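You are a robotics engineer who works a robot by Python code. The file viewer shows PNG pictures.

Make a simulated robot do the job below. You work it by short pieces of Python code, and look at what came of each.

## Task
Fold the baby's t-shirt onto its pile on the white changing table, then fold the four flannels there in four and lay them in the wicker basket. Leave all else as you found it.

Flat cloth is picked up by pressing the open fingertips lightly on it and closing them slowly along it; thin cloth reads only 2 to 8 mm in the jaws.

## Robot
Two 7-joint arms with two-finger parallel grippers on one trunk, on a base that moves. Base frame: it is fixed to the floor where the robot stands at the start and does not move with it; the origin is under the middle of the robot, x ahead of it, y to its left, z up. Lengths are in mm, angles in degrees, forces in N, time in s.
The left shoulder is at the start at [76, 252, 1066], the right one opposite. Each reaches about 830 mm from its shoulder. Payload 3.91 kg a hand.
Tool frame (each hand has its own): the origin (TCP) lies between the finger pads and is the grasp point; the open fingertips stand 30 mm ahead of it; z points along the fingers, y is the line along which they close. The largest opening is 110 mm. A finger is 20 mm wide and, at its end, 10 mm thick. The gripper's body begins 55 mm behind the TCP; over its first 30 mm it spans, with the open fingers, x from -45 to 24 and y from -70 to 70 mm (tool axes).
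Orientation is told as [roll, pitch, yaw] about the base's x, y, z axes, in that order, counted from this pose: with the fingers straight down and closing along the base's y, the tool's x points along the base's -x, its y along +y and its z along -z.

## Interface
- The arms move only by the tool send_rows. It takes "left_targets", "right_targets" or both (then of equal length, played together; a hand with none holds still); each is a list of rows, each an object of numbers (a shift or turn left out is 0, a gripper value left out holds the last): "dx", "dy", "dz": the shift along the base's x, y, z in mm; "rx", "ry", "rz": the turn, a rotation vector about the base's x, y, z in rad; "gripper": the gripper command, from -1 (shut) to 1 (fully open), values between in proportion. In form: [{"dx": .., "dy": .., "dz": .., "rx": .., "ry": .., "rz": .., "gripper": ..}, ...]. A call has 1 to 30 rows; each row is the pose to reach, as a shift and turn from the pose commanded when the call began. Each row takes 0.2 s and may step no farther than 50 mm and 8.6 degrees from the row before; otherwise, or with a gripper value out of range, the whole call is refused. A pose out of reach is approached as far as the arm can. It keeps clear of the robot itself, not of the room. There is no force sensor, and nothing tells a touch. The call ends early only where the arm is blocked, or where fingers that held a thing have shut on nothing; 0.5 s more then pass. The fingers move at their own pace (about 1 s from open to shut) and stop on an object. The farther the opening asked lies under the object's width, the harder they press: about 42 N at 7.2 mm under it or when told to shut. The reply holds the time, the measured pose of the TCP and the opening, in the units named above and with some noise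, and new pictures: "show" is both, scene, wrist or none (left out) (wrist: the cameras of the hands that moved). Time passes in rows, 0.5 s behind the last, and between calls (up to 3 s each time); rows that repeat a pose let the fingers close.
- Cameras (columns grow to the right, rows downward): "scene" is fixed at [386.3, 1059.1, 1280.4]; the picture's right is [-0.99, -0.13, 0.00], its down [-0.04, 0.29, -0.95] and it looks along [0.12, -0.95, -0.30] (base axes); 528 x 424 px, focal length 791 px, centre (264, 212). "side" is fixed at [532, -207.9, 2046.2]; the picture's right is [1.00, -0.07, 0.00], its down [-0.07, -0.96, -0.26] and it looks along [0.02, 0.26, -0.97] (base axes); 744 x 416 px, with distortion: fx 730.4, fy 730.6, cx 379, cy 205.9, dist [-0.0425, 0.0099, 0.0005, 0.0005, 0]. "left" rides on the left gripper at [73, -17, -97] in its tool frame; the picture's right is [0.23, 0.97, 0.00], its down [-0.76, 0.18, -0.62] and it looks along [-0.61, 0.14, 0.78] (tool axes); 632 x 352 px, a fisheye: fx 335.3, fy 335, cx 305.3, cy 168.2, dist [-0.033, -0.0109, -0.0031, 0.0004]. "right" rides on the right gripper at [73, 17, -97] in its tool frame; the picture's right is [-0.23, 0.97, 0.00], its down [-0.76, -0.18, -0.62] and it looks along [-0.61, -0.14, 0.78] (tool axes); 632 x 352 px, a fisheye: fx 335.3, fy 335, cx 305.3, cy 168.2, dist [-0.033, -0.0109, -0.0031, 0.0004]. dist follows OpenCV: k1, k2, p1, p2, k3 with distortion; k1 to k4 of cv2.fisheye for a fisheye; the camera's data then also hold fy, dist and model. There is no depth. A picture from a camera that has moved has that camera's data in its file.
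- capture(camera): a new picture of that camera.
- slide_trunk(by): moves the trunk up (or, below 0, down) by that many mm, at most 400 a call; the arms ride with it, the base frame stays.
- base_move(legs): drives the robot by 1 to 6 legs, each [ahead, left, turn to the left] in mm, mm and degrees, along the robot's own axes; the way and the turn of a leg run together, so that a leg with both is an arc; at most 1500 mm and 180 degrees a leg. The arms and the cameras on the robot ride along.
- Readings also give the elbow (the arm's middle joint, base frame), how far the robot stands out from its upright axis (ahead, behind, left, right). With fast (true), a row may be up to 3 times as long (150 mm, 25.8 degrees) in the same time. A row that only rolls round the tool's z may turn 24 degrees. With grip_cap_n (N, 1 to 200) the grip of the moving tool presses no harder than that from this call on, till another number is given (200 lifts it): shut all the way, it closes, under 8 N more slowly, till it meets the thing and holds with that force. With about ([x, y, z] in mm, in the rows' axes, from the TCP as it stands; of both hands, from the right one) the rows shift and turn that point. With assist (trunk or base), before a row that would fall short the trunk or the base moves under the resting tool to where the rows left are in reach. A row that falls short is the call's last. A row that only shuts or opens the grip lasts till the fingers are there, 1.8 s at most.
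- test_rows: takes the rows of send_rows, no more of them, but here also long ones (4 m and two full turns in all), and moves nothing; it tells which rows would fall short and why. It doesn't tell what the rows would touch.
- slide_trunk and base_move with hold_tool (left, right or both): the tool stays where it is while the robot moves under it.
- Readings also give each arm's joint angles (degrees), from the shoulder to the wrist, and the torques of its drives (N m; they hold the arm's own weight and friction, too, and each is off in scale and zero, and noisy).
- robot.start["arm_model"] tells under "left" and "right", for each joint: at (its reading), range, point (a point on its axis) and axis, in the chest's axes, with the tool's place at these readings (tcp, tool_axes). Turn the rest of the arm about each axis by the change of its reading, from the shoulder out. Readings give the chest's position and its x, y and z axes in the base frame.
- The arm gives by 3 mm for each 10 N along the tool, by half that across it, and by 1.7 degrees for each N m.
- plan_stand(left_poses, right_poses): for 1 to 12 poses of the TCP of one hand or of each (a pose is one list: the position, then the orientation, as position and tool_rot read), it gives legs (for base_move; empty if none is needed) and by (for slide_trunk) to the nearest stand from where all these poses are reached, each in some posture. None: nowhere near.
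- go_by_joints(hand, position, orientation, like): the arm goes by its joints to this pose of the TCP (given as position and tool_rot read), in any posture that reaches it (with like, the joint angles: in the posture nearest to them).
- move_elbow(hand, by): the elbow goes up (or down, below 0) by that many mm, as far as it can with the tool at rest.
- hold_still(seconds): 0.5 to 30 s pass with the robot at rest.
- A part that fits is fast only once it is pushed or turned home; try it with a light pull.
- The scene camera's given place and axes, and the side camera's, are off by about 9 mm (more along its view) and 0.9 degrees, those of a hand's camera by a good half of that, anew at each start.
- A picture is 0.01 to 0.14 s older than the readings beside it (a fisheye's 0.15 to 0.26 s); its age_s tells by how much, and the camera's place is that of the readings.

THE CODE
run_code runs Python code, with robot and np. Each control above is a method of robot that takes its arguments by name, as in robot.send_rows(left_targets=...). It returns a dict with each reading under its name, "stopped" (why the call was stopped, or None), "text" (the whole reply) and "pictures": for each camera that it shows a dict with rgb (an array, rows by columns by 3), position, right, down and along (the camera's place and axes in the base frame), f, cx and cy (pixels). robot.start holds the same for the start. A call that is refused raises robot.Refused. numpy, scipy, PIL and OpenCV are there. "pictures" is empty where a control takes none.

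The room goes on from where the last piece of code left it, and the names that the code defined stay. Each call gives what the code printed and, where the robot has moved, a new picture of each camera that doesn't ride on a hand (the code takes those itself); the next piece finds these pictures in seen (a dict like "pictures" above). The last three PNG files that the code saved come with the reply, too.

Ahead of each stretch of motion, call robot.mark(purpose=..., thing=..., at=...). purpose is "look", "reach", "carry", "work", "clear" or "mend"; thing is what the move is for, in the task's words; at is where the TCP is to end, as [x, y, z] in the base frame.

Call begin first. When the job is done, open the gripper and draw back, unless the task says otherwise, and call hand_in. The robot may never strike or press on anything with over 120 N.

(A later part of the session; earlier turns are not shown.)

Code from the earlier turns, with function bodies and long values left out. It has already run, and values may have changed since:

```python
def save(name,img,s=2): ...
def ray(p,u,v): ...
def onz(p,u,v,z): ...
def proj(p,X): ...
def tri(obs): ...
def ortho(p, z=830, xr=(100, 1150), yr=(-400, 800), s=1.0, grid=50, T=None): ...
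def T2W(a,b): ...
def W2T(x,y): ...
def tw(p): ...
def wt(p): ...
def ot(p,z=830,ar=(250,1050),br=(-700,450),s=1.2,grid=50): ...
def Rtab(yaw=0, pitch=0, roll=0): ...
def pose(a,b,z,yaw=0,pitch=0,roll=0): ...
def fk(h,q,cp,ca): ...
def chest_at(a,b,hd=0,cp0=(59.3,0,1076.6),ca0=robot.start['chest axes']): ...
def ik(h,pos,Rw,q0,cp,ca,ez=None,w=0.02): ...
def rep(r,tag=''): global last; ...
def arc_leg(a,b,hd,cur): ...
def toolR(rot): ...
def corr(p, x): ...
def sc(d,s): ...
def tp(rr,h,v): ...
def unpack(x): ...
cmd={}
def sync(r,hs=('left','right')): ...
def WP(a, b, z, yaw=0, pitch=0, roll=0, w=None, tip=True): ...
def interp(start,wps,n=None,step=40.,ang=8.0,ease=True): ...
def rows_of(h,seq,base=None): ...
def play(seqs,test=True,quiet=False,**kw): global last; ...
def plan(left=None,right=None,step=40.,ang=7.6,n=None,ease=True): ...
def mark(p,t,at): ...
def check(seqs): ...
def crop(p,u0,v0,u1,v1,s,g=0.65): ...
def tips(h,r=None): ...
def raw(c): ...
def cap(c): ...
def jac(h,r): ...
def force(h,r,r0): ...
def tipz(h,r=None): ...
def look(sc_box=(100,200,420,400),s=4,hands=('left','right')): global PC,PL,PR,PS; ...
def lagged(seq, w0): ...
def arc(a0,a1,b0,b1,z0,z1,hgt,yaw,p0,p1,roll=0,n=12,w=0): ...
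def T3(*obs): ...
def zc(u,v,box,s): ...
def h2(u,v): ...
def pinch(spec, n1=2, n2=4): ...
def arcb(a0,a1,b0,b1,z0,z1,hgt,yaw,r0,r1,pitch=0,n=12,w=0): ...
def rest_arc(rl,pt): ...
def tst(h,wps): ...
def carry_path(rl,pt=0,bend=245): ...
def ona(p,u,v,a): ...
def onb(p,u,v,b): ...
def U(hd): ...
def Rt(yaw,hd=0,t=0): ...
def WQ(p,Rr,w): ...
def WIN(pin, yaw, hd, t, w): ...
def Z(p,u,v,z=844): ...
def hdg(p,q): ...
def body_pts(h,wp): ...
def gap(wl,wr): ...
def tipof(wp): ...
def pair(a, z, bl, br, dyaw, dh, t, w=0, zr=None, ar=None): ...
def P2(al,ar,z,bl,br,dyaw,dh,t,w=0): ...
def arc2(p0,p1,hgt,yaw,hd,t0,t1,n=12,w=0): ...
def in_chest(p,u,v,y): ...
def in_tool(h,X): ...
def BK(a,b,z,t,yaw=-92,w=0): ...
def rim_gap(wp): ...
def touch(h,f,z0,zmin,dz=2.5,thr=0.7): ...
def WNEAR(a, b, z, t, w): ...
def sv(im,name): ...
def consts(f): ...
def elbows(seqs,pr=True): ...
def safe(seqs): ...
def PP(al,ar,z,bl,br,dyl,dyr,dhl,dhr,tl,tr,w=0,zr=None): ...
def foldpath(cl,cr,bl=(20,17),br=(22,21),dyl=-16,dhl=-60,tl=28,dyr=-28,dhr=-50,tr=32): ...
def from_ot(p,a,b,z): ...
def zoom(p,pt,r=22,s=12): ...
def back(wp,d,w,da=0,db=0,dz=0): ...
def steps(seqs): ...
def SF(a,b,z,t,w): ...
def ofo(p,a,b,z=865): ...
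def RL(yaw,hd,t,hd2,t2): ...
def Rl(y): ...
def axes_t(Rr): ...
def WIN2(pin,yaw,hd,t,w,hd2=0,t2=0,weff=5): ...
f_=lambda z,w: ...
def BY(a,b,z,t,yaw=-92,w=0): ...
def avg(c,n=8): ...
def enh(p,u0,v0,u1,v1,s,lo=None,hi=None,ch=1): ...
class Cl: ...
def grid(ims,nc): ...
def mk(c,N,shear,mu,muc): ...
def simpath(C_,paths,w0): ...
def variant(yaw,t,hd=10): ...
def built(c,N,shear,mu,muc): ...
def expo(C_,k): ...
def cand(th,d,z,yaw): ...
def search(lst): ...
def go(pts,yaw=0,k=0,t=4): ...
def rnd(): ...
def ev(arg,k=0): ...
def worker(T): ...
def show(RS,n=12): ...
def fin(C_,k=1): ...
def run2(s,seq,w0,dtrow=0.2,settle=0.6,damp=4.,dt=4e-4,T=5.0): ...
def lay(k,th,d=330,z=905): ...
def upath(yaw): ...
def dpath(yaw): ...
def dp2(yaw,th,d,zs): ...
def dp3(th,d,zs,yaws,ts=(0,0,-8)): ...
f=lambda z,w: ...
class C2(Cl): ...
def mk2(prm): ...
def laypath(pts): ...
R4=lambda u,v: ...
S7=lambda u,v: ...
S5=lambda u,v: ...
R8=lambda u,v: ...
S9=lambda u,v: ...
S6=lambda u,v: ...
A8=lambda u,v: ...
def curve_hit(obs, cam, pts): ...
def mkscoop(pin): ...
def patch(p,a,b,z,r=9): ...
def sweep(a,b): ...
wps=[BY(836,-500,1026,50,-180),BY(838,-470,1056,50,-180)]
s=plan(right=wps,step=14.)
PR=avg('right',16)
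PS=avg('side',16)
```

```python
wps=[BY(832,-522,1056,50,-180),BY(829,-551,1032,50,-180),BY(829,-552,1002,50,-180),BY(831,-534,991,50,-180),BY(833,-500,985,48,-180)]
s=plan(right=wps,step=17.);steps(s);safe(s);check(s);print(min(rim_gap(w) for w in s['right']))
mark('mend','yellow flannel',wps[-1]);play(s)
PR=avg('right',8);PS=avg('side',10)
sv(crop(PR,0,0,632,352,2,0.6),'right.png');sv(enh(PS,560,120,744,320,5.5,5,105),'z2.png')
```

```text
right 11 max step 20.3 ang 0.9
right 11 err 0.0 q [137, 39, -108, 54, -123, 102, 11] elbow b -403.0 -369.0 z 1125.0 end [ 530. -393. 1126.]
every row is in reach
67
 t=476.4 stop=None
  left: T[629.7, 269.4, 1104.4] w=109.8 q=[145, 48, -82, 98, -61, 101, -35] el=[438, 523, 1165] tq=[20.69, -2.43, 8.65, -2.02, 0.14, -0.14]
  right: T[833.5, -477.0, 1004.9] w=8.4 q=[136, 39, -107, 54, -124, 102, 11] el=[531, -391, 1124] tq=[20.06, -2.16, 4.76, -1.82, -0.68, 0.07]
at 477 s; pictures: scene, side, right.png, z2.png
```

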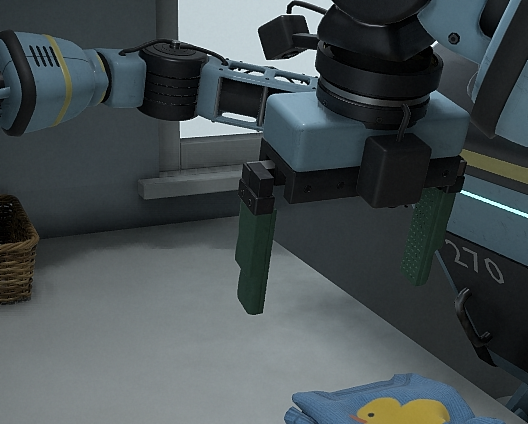

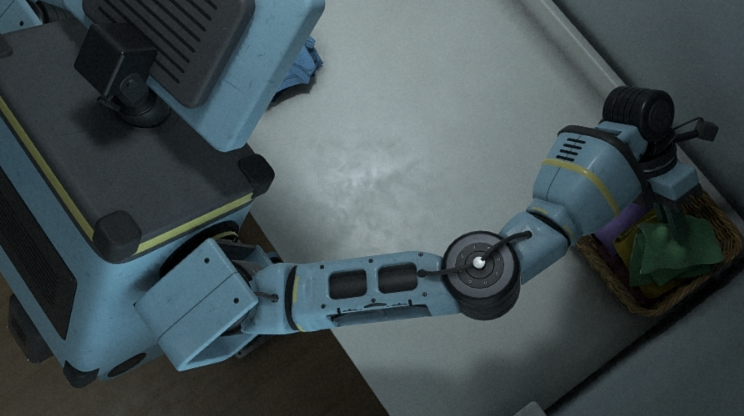

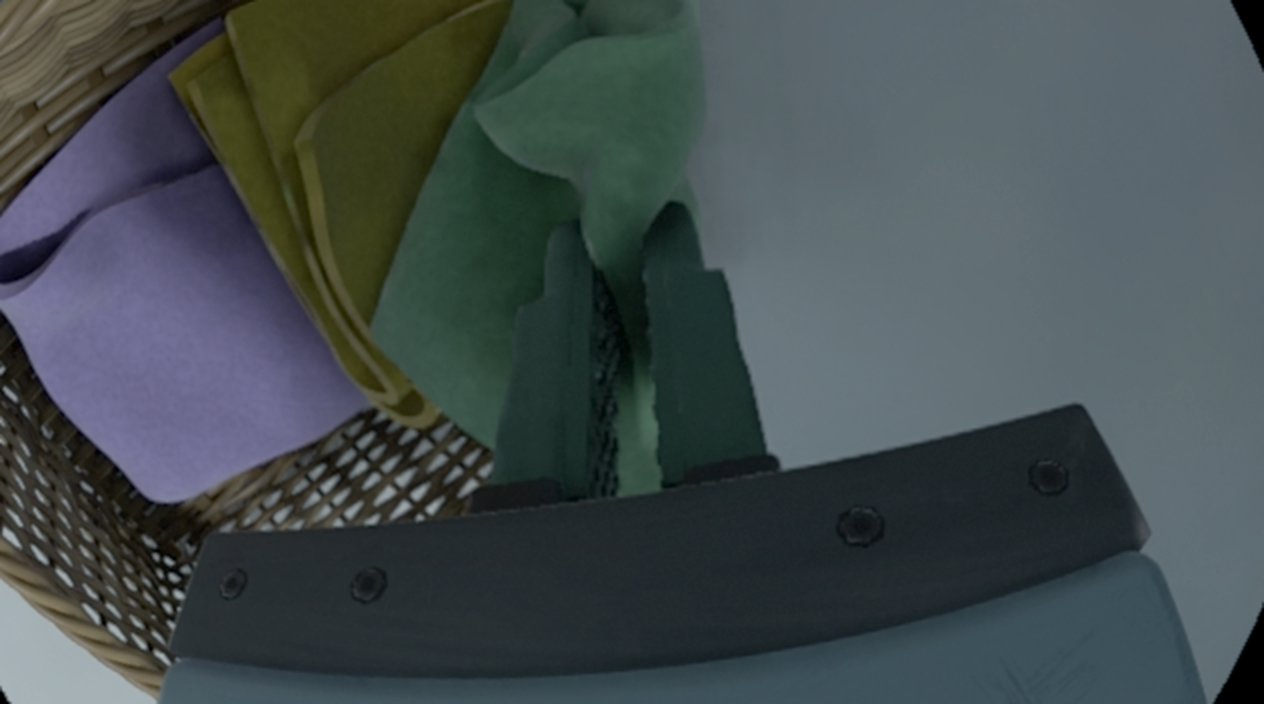

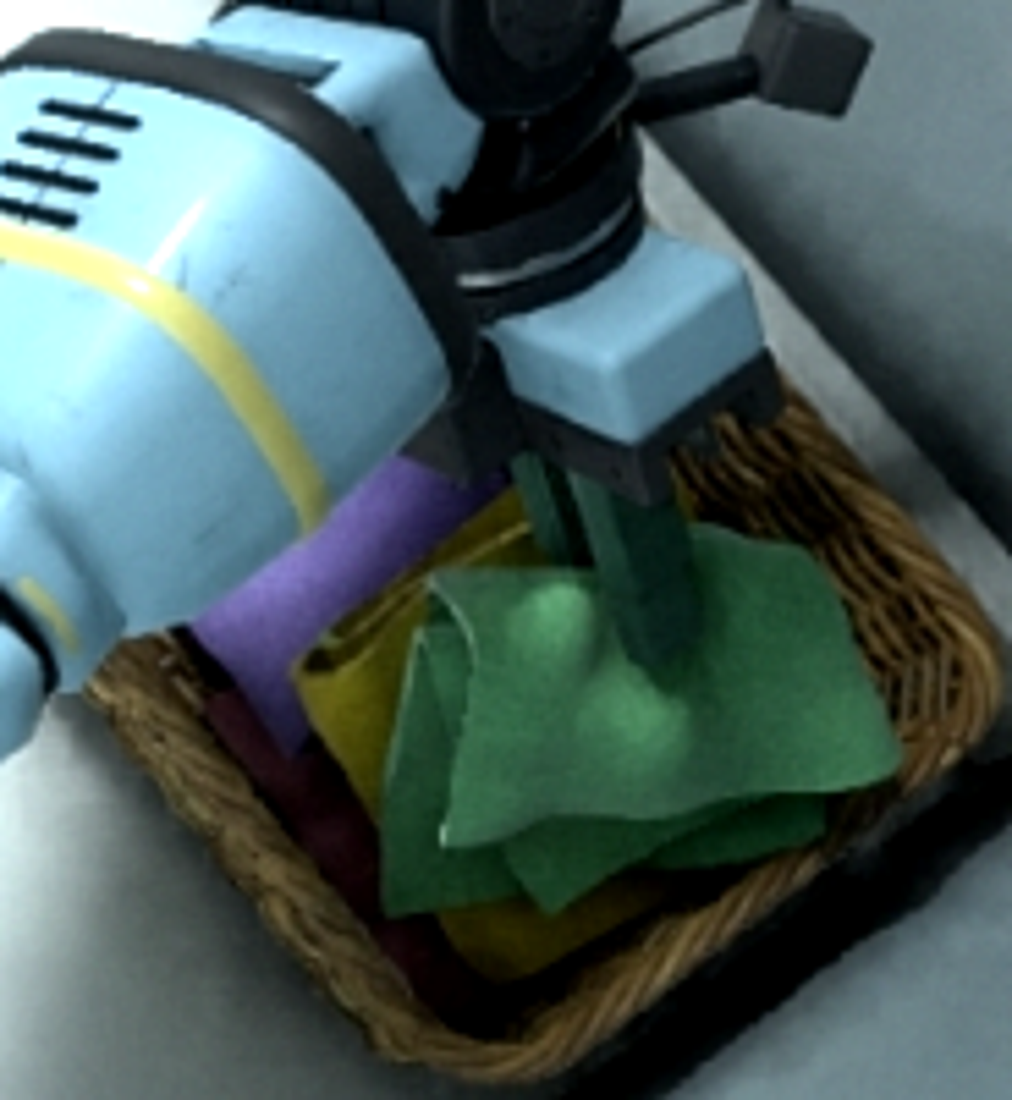

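```python
sv(enh(PR,130,0,330,240,5,15,110),'right.png')
for nm,uv in {'tip':(372,335),'end mid':(440,150),'end far':(510,2),'side':(495,450),'ytop corner':(298,140),'y3':(227,18),'y1':(168,77)}.items():
    print(nm,[Z(PR,*uv,z).round().tolist() for z in (890,905,920,935,960)])
S55=lambda u,v:(PS,*zc(u,v,(560,120),5.5))
for nm,uv in {'top':(445,845),'L3':(550,912),'L2':(385,915),'nose end':(430,575),'inner':(420,632),'far top':(900,765),'far low':(822,828)}.items():
    print(nm,[wt(onz(*S55(*uv),z)).round().tolist() for z in (900,925,950,975)])
```

```text
tip [[798.0, -464.0, 890.0], [807.0, -460.0, 905.0], [816.0, -456.0, 920.0], [825.0, -452.0, 935.0], [839.0, -446.0, 960.0]]
end mid [[840.0, -514.0, 890.0], [845.0, -506.0, 905.0], [851.0, -498.0, 920.0], [856.0, -490.0, 935.0], [866.0, -477.0, 960.0]]
end far [[876.0, -560.0, 890.0], [879.0, -548.0, 905.0], [881.0, -537.0, 920.0], [884.0, -525.0, 935.0], [888.0, -506.0, 960.0]]
side [[720.0, -484.0, 890.0], [735.0, -479.0, 905.0], [750.0, -473.0, 920.0], [765.0, -468.0, 935.0], [790.0, -458.0, 960.0]]
ytop corner [[867.0, -471.0, 890.0], [871.0, -467.0, 905.0], [874.0, -462.0, 920.0], [877.0, -458.0, 935.0], [883.0, -450.0, 960.0]]
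y3 [[911.0, -466.0, 890.0], [911.0, -462.0, 905.0], [911.0, -458.0, 920.0], [911.0, -454.0, 935.0], [910.0, -447.0, 960.0]]
y1 [[904.0, -444.0, 890.0], [905.0, -442.0, 905.0], [905.0, -439.0, 920.0], [906.0, -437.0, 935.0], [906.0, -433.0, 960.0]]
top [[783.0, -523.0, 900.0], [773.0, -522.0, 925.0], [763.0, -520.0, 950.0], [754.0, -519.0, 975.0]]
L3 [[795.0, -556.0, 900.0], [785.0, -554.0, 925.0], [775.0, -551.0, 950.0], [765.0, -549.0, 975.0]]
L2 [[755.0, -529.0, 900.0], [746.0, -527.0, 925.0], [737.0, -526.0, 950.0], [728.0, -524.0, 975.0]]
nose end [[831.0, -459.0, 900.0], [820.0, -459.0, 925.0], [810.0, -459.0, 950.0], [799.0, -459.0, 975.0]]
inner [[817.0, -471.0, 900.0], [807.0, -470.0, 925.0], [797.0, -470.0, 950.0], [787.0, -470.0, 975.0]]
far top [[907.0, -582.0, 900.0], [894.0, -580.0, 925.0], [882.0, -577.0, 950.0], [870.0, -574.0, 975.0]]
far low [[876.0, -583.0, 900.0], [864.0, -580.0, 925.0], [852.0, -577.0, 950.0], [841.0, -575.0, 975.0]]
at 477 s; pictures: right.png
```

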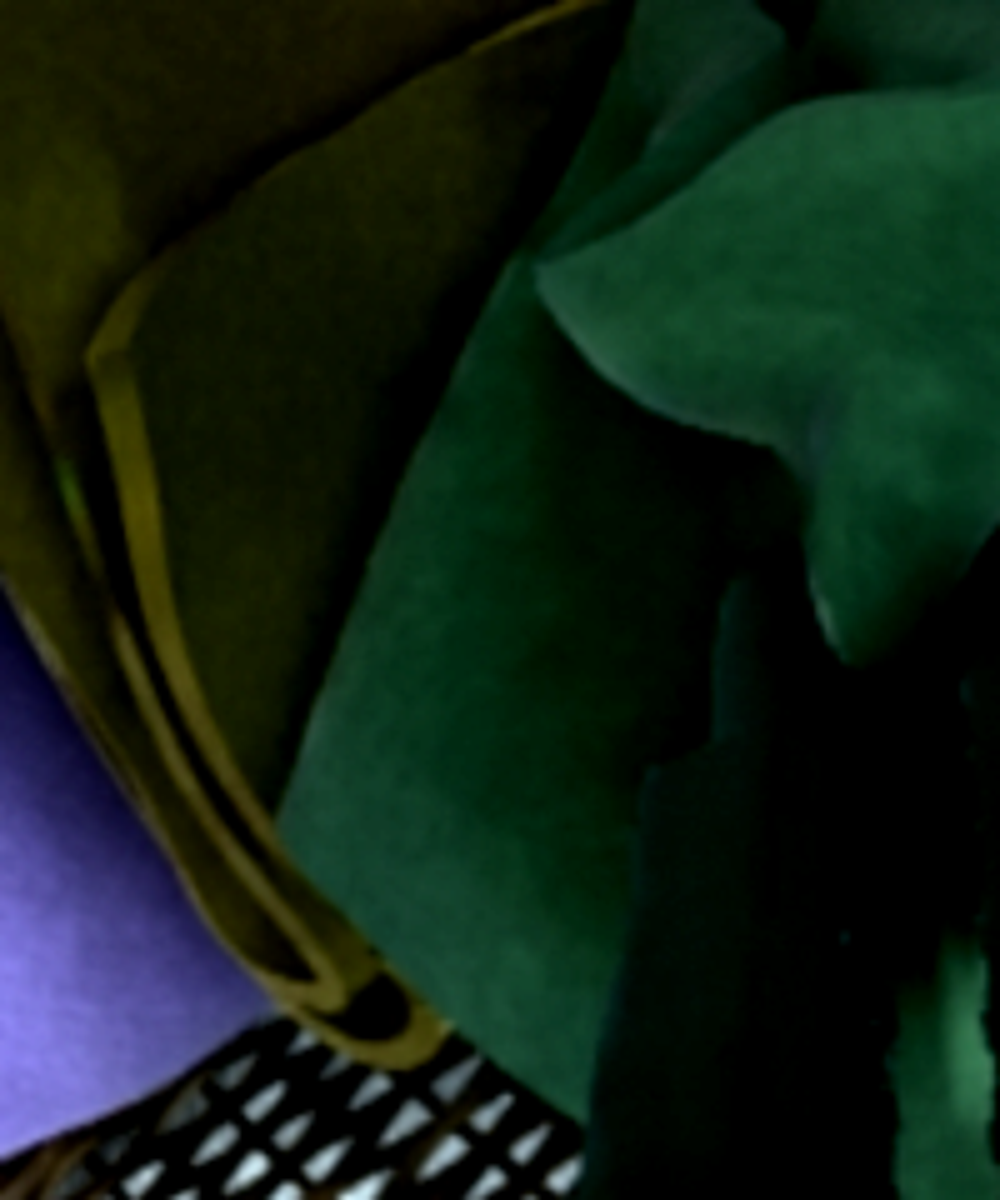

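```python
outw=[BY(835,-470,1035,46,-178),BY(828,-385,1062,36,-138),BY(816,-295,1050,27,-72),BY(812,-258,1005,25,-14),BY(812,-268,968,27,0),BY(812,-335,958,28,0),BY(812,-388,956,27,0)]
fin_=[BY(813,-428,946,23,0),BY(814,-445,924,18,0),BY(815,-451,908,15,0)]
s=plan(right=outw,step=30.,ang=7.3);sF=interp(outw[-1],fin_,7)
full={'right':s['right']+sF};steps(full);elbows(full);safe(full)
for part in (full['right'][:18],full['right'][18:]): pass
print([rim_gap(w) for w in full['right']])
print('min b of hand/wrist',min(wt(p)[1]-r_ for w in full['right'] for p,r_ in body_pts('right',w)))
check(full)
```

```text
right 38 max step 30.1 ang 8.0
right (530,-387,1136) (530,-381,1146) (525,-387,1152) (517,-397,1157) (508,-408,1161) (500,-418,1163) (492,-427,1163) (485,-435,1162) (479,-442,1160) (474,-448,1158) (470,-453,1156) (466,-457,1153) (464,-460,1151) (462,-463,1148) (462,-464,1145) (463,-464,1142) (465,-463,1139) (468,-461,1136) (472,-458,1133) (477,-455,1130) (483,-450,1127) (489,-444,1123) (496,-438,1120) (503,-431,1116) (508,-426,1109) (513,-422,1098) (513,-423,1094) (509,-427,1093) (511,-427,1084) (514,-423,1054) (505,-434,1054) (501,-438,1055) (497,-443,1056) (493,-448,1056) (489,-452,1058) (485,-455,1058) (483,-457,1058) (482,-458,1058)
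[92, 109, 119, 128, 136, 132, 129, 126, 123, 121, 120, 120, 118, 117, 117, 116, 116, 115, 114, 111, 109, 105, 101, 95, 84, 67, 51, 27, 21, 33, 45, 53, 61, 67, 66, 66, 61, 54]
min b of hand/wrist -579.5688995281728
right 38 err 42.8 q [117, 54, -68, 55, -90, 100, -171] elbow b -464.0 -382.0 z 1054.0 end [ 483. -459. 1059.]
right hand would fall short: row 15, 16, 17, 18, 19, 20 (row 15: joint 3, 6 at its end (1 is at the shoulder); short by 22.0 mm and 138.0 degrees; another posture of the arm reaches the last pose; with assist the robot looks for a place from which the rows are in reach)
at 477 s; pictures: scene, side
```

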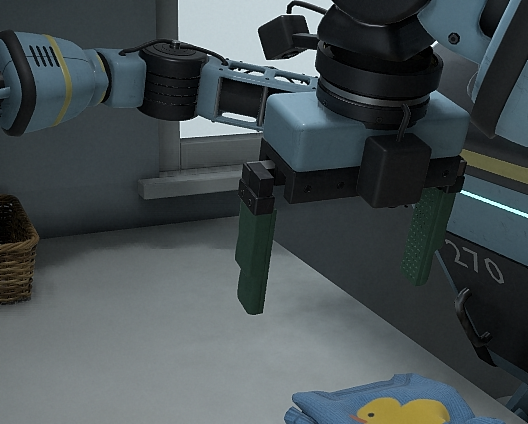

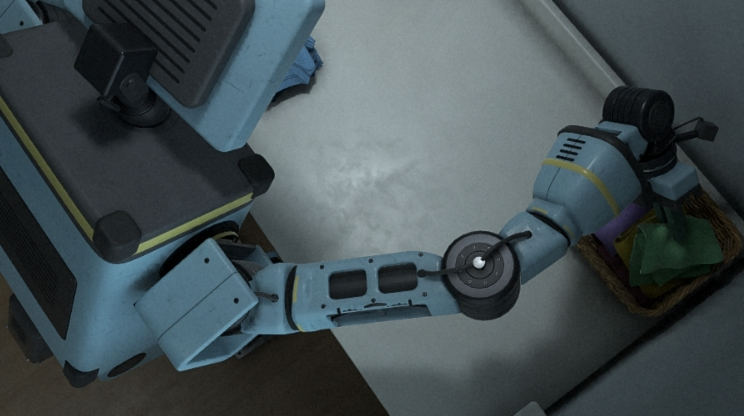

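```python
print([ (j['range']) for j in robot.start['arm_model']['right']['joints']] if 'joints' in robot.start['arm_model']['right'] else list(robot.start['arm_model']['right'].keys()))
YF=-16
outw=[BY(835,-470,1035,46,-178),BY(828,-385,1062,38,-140),BY(826,-295,1050,30,-80),BY(832,-258,1005,27,-28),BY(836,-268,968,27,YF),BY(836,-335,958,28,YF),BY(832,-388,956,27,YF)]
fin_=[BY(826,-428,946,23,YF),BY(822,-444,924,18,YF),BY(820,-450,908,15,YF)]
s=plan(right=outw,step=30.,ang=7.3);sF=interp(outw[-1],fin_,7)
full={'right':s['right']+sF};steps(full);safe(full)
print([rim_gap(w) for w in full['right']])
print('min b of hand/wrist',min(wt(p)[1]-r_ for w in full['right'] for p,r_ in body_pts('right',w)),'max a',max(wt(p)[0]+r_ for w in full['right'] for p,r_ in body_pts('right',w)))
check(full)
```

```text
['at', 'range', 'point', 'axis', 'slides', 'tcp', 'tool_axes']
right 36 max step 30.0 ang 8.0
[92, 109, 119, 128, 135, 131, 128, 125, 122, 120, 119, 118, 117, 116, 116, 115, 115, 113, 110, 107, 102, 96, 86, 65, 48, 25, 20, 32, 43, 51, 59, 67, 74, 68, 60, 53]
min b of hand/wrist -576.0952300596241 max a 930.0590211002163
right 36 err 0.0 q [125, 48, -81, 37, -83, 96, -170] elbow b -463.0 -382.0 z 1082.0 end [ 507. -433. 1082.]
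every row is in reach
at 477 s; pictures: scene, side
```

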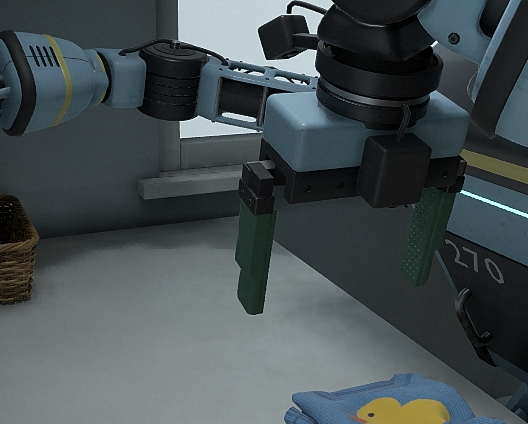

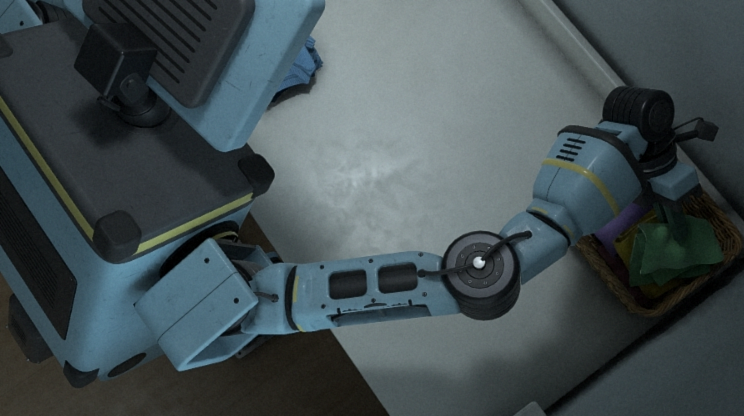

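```python
print(robot.start['arm_model']['right']['range'])
YF=-20
w1=[BY(835,-470,1035,46,-178),BY(828,-385,1062,38,-140),BY(826,-295,1050,30,-80),BY(834,-258,1005,27,-30),BY(838,-262,975,27,YF)]
s=plan(right=w1,step=30.,ang=7.4);steps(s);safe(s)
mark('mend','green flannel',BY(820,-450,908,15,YF));play(s)
PR=avg('right',4);PS=avg('side',10)
sv(crop(PR,0,0,632,352,2,0.6),'right.png');sv(enh(PS,520,60,744,320,4.5,5,110),'z2.png')
```

```text
[[-66.0, 170.0], [-23.0, 147.0], [-147.0, 147.0], [2.0, 144.0], [-164.0, 164.0], [-115.0, 115.0], [-172.0, 172.0]]
right 24 max step 28.2 ang 8.1
 t=482.0 stop=None
  left: T[629.4, 269.7, 1104.5] w=109.8 q=[145, 48, -82, 98, -61, 101, -35] el=[438, 523, 1164] tq=[20.05, -2.78, 8.59, -2.21, 0.15, -0.2]
  right: T[833.4, -273.7, 1001.3] w=8.7 q=[131, 46, -86, 62, -69, 85, -140] el=[510, -425, 1106] tq=[18.66, -1.62, 6.51, 0.88, 0.19, -0.46]
at 484 s; pictures: scene, side, right.png, z2.png
```

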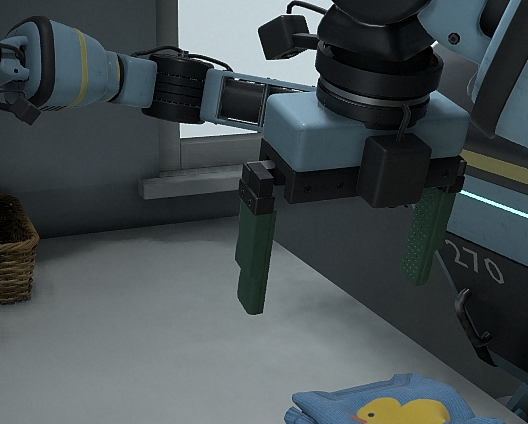

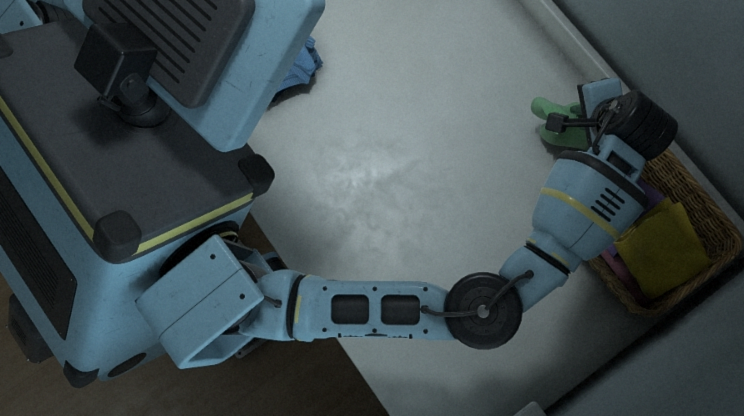

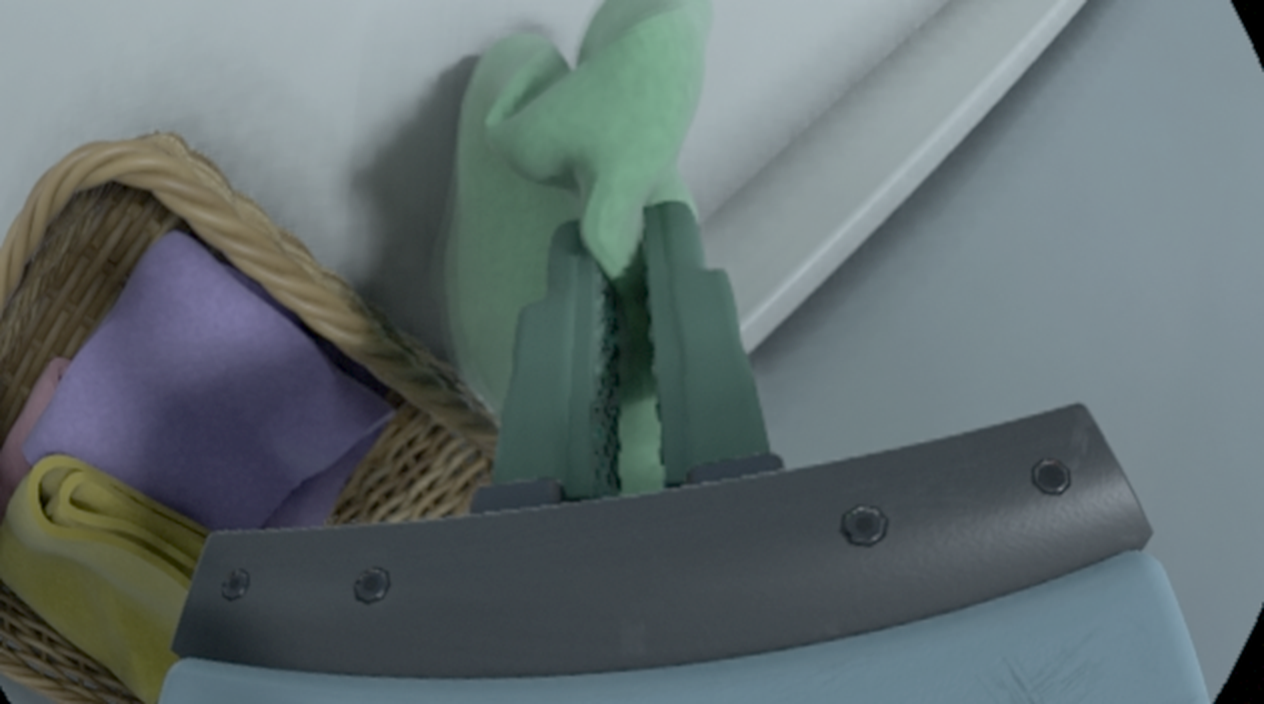

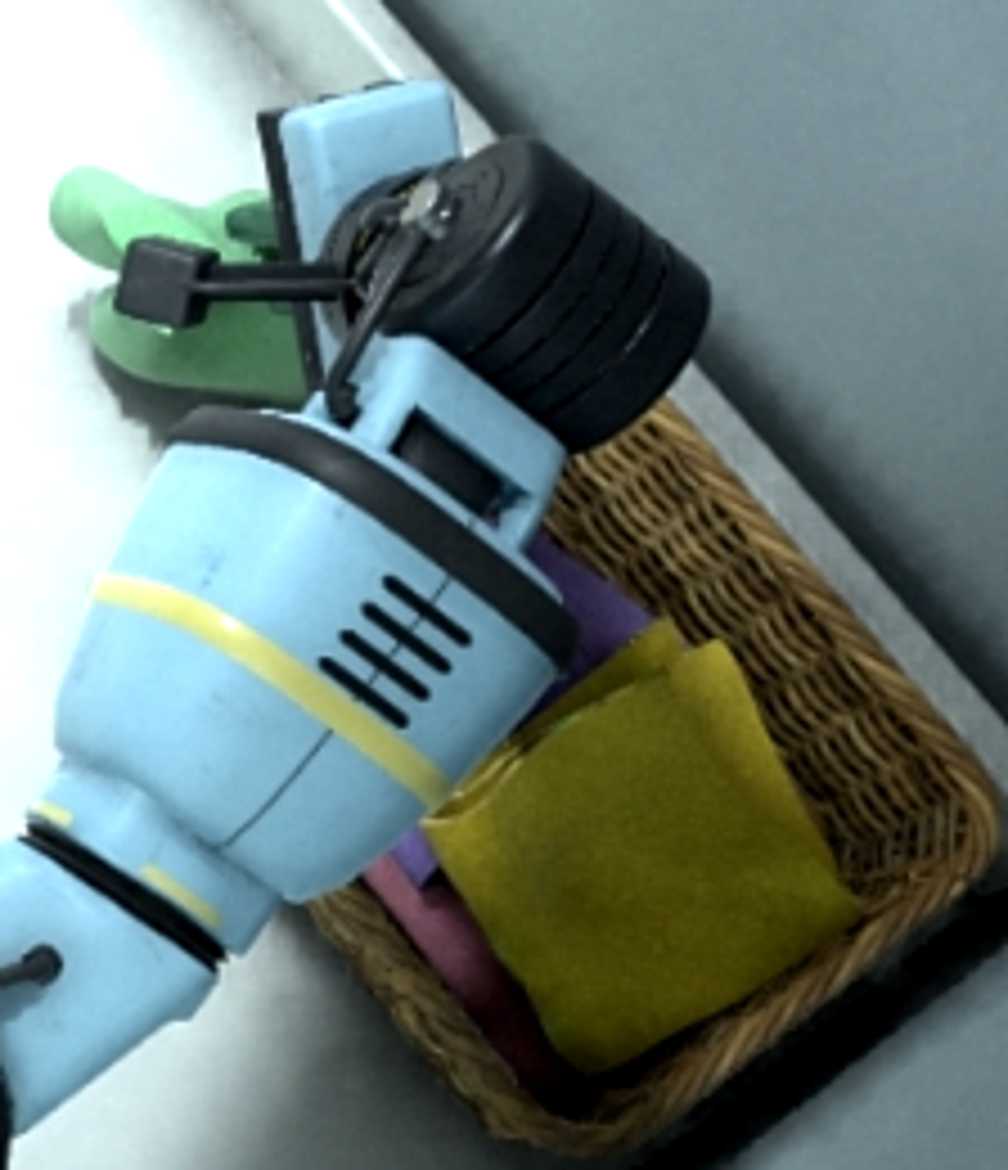

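```python
w2=[BY(839,-290,962,28,YF),BY(839,-340,958,28,YF),BY(835,-395,955,27,YF)]
s=plan(right=w2,step=16.);steps(s);safe(s);print([rim_gap(w) for w in s['right']])
assert min(rim_gap(w) for w in s['right'])>=12
play(s)
PR=avg('right',4);PS=avg('side',10)
sv(crop(PR,0,0,632,352,2,0.6),'right.png');sv(enh(PS,520,80,744,320,4.5,5,110),'z2.png')
```

```text
right 9 max step 17.1 ang 0.5
[56, 43, 30, 22, 20, 26, 33, 39, 47]
 t=487.6 stop=None
  left: T[629.7, 269.6, 1104.3] w=109.8 q=[145, 48, -82, 98, -61, 101, -35] el=[438, 523, 1164] tq=[20.73, -2.71, 8.69, -1.96, 0.07, -0.15]
  right: T[831.0, -408.3, 981.4] w=8.7 q=[129, 49, -84, 41, -69, 93, -162] el=[502, -436, 1096] tq=[18.32, -1.81, 4.52, 1.14, 0.29, -0.24]
at 488 s; pictures: scene, side, right.png, z2.png
```

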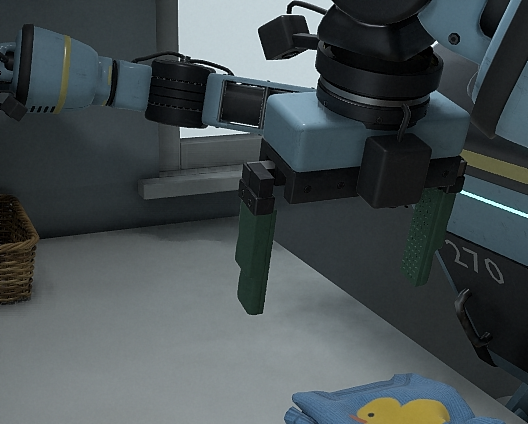

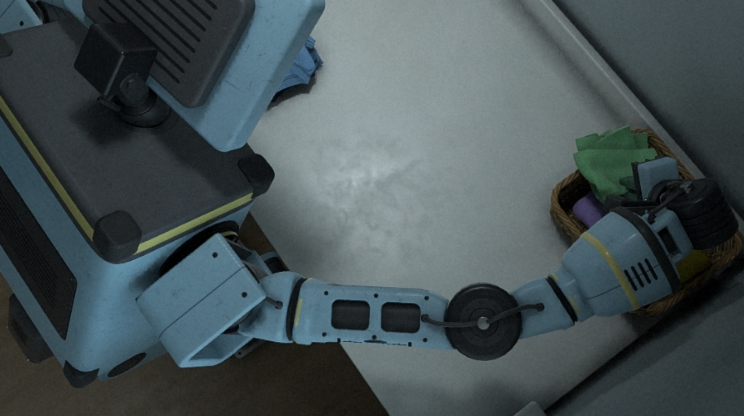

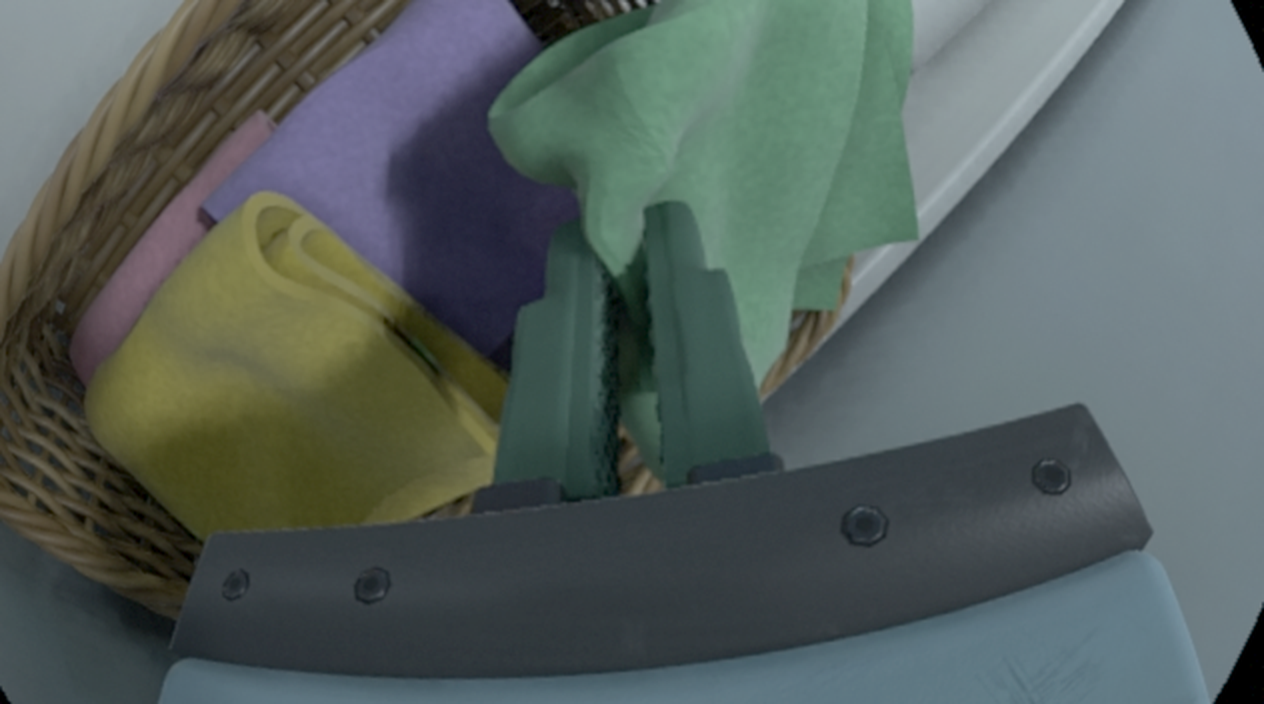

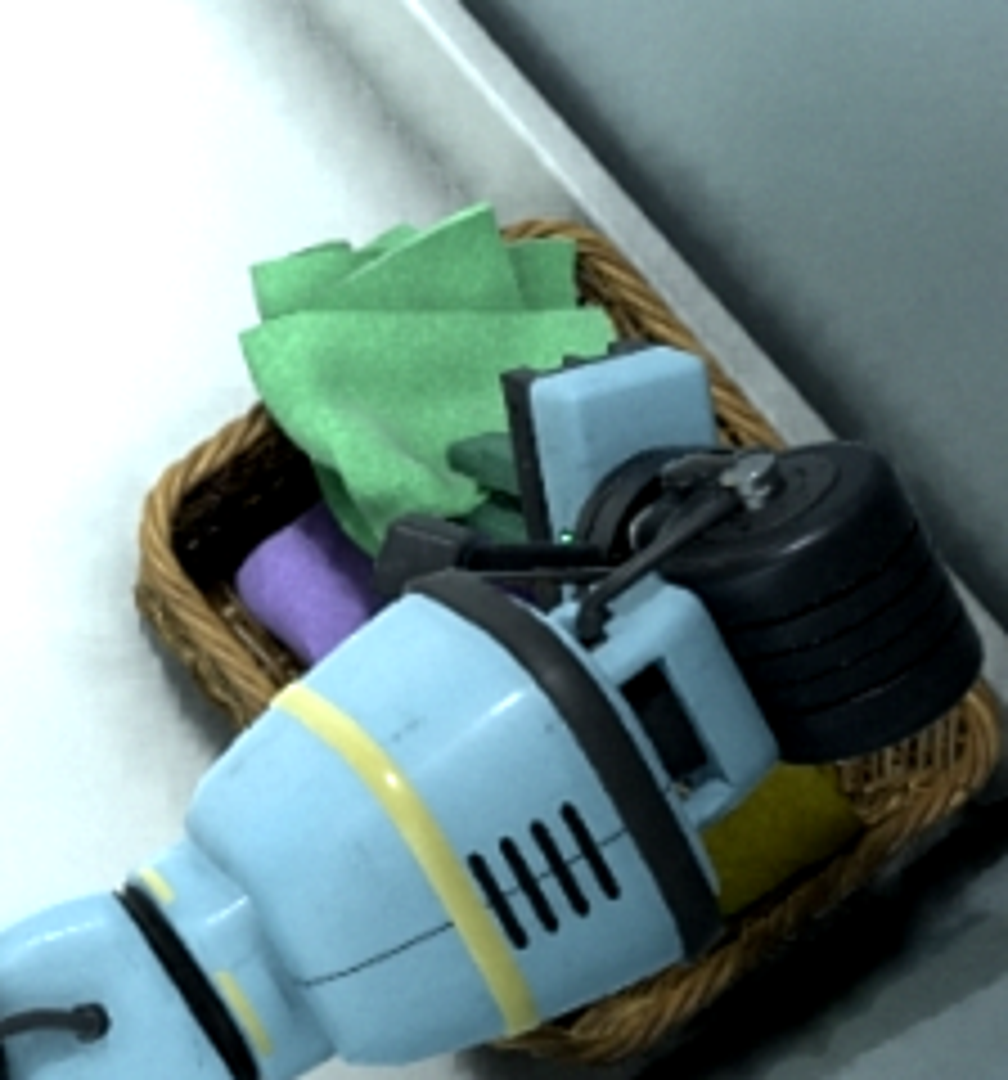

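```python
import inspect
PS=avg('side',4); PR=avg('right',3); PC=avg('scene',4); PL=avg('left',3)
print(cmd['right'])
```

```text
[array([ 830.34178313, -407.79834568,  981.73019573]), Rotation.from_matrix(array([[ 9.79924705e-01, -1.77638130e-01,  9.05111482e-02],
                            [ 1.99367934e-01,  8.73119305e-01, -4.44876506e-01],
                            [ 6.24500451e-17,  4.53990500e-01,  8.91006524e-01]])), 0.0]
at 488 s; pictures: none, as the robot has not moved
```

```python
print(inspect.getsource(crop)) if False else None
sv(crop(PS,520,80,700,260,4.5),'a.png')
sv(crop(PR,0,0,632,352,2),'b.png')
sv(crop(PC,0,100,264,330,4),'c.png')
```

```text
at 488 s; pictures: a.png, b.png, c.png
```

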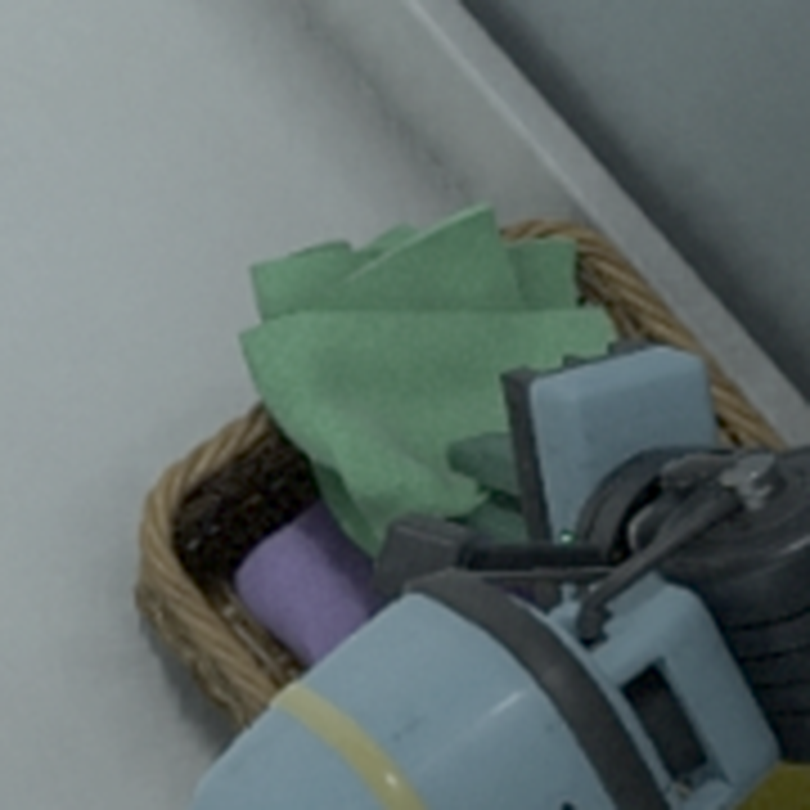

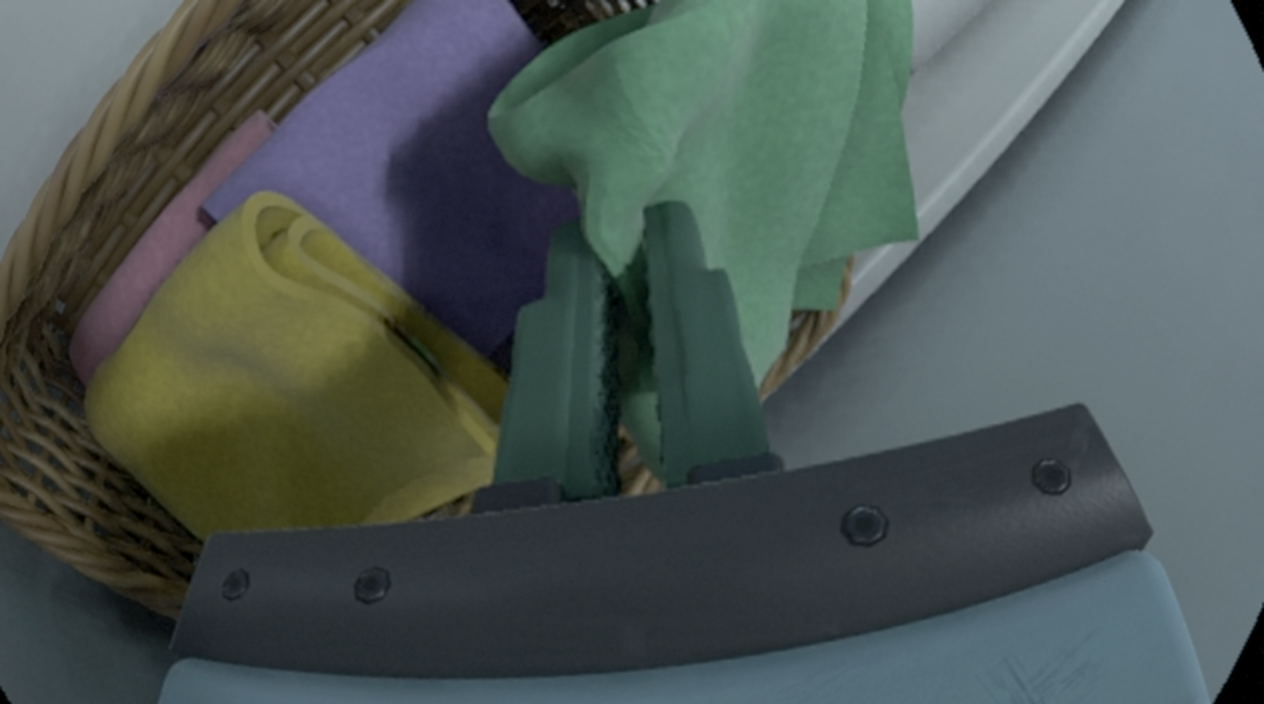

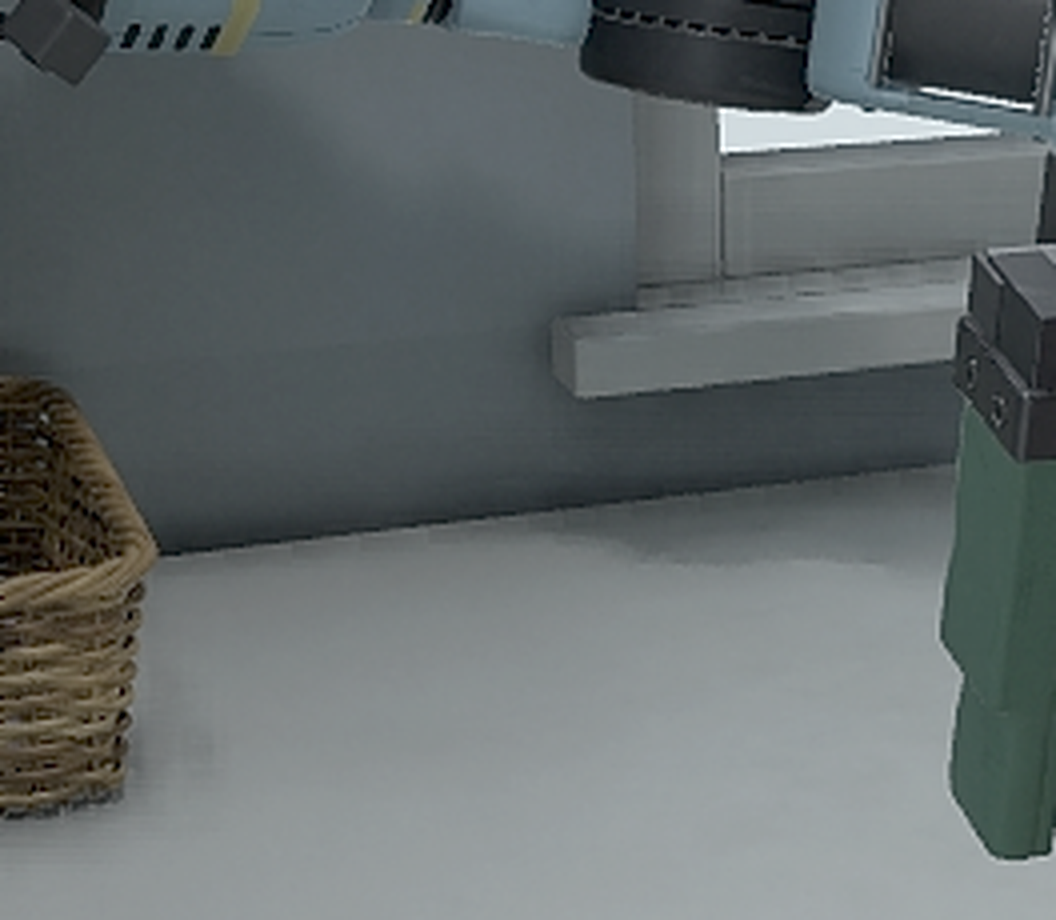

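```python
sv(crop(PC,0,0,528,424,2),'a.png')
sv(crop(PL,0,0,632,352,2),'b.png')
sv(crop(PS,0,0,744,416,1.8),'c.png')
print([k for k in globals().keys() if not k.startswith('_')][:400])
```

```text
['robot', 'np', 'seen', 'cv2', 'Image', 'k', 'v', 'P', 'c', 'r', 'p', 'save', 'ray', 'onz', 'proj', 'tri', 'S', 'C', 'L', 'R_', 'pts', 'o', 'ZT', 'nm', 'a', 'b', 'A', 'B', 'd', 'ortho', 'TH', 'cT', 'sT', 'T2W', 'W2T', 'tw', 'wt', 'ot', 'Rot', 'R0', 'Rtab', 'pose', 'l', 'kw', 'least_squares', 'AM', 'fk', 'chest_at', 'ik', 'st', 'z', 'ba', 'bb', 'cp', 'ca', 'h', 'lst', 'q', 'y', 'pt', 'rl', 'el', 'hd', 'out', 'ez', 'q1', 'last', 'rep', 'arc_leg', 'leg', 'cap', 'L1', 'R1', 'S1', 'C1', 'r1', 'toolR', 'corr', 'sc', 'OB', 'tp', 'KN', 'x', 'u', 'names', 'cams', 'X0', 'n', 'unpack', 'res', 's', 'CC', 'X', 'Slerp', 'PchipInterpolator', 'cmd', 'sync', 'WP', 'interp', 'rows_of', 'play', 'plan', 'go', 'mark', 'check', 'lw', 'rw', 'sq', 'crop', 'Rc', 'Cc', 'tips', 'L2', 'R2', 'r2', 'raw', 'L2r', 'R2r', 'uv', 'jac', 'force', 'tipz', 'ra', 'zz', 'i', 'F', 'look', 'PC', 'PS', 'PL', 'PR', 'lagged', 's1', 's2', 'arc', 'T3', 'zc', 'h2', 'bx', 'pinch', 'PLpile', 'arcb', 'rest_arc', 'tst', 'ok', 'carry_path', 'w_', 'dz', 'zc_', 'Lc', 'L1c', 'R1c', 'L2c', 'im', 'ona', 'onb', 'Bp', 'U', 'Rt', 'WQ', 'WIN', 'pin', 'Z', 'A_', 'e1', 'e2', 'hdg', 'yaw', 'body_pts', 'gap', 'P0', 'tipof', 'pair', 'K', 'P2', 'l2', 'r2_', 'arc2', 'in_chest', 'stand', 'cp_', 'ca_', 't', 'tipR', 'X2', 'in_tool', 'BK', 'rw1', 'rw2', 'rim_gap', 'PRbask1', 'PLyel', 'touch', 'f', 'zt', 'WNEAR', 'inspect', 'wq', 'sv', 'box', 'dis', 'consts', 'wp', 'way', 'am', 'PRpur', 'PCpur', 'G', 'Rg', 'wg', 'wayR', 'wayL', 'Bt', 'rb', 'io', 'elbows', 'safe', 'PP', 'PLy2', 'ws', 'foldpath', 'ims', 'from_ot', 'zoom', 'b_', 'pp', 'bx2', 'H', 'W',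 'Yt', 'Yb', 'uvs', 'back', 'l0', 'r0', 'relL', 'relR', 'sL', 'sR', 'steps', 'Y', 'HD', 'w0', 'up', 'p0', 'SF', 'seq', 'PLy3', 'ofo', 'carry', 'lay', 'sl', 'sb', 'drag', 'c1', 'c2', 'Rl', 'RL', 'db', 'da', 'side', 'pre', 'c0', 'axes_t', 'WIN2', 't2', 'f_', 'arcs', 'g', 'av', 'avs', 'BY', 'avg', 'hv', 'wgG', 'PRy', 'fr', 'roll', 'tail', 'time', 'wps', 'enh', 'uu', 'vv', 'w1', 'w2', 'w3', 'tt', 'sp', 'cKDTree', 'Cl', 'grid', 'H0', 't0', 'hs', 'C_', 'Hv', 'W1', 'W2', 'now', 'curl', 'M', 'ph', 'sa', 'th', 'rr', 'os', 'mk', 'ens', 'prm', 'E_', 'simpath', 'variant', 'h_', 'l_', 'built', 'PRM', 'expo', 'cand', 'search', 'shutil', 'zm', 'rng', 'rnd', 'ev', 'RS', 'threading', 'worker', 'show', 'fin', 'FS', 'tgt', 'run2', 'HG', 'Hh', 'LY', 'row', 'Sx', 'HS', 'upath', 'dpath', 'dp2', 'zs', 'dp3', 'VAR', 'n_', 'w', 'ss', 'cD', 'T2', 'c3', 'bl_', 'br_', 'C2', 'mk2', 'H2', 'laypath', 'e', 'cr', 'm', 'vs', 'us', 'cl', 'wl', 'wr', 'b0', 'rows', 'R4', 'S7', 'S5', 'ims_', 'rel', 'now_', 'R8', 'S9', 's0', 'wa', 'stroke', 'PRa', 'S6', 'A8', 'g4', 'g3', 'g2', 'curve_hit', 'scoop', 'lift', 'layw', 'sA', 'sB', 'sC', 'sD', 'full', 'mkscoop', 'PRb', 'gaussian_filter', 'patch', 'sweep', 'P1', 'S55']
at 488 s; pictures: a.png, b.png, c.png
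```

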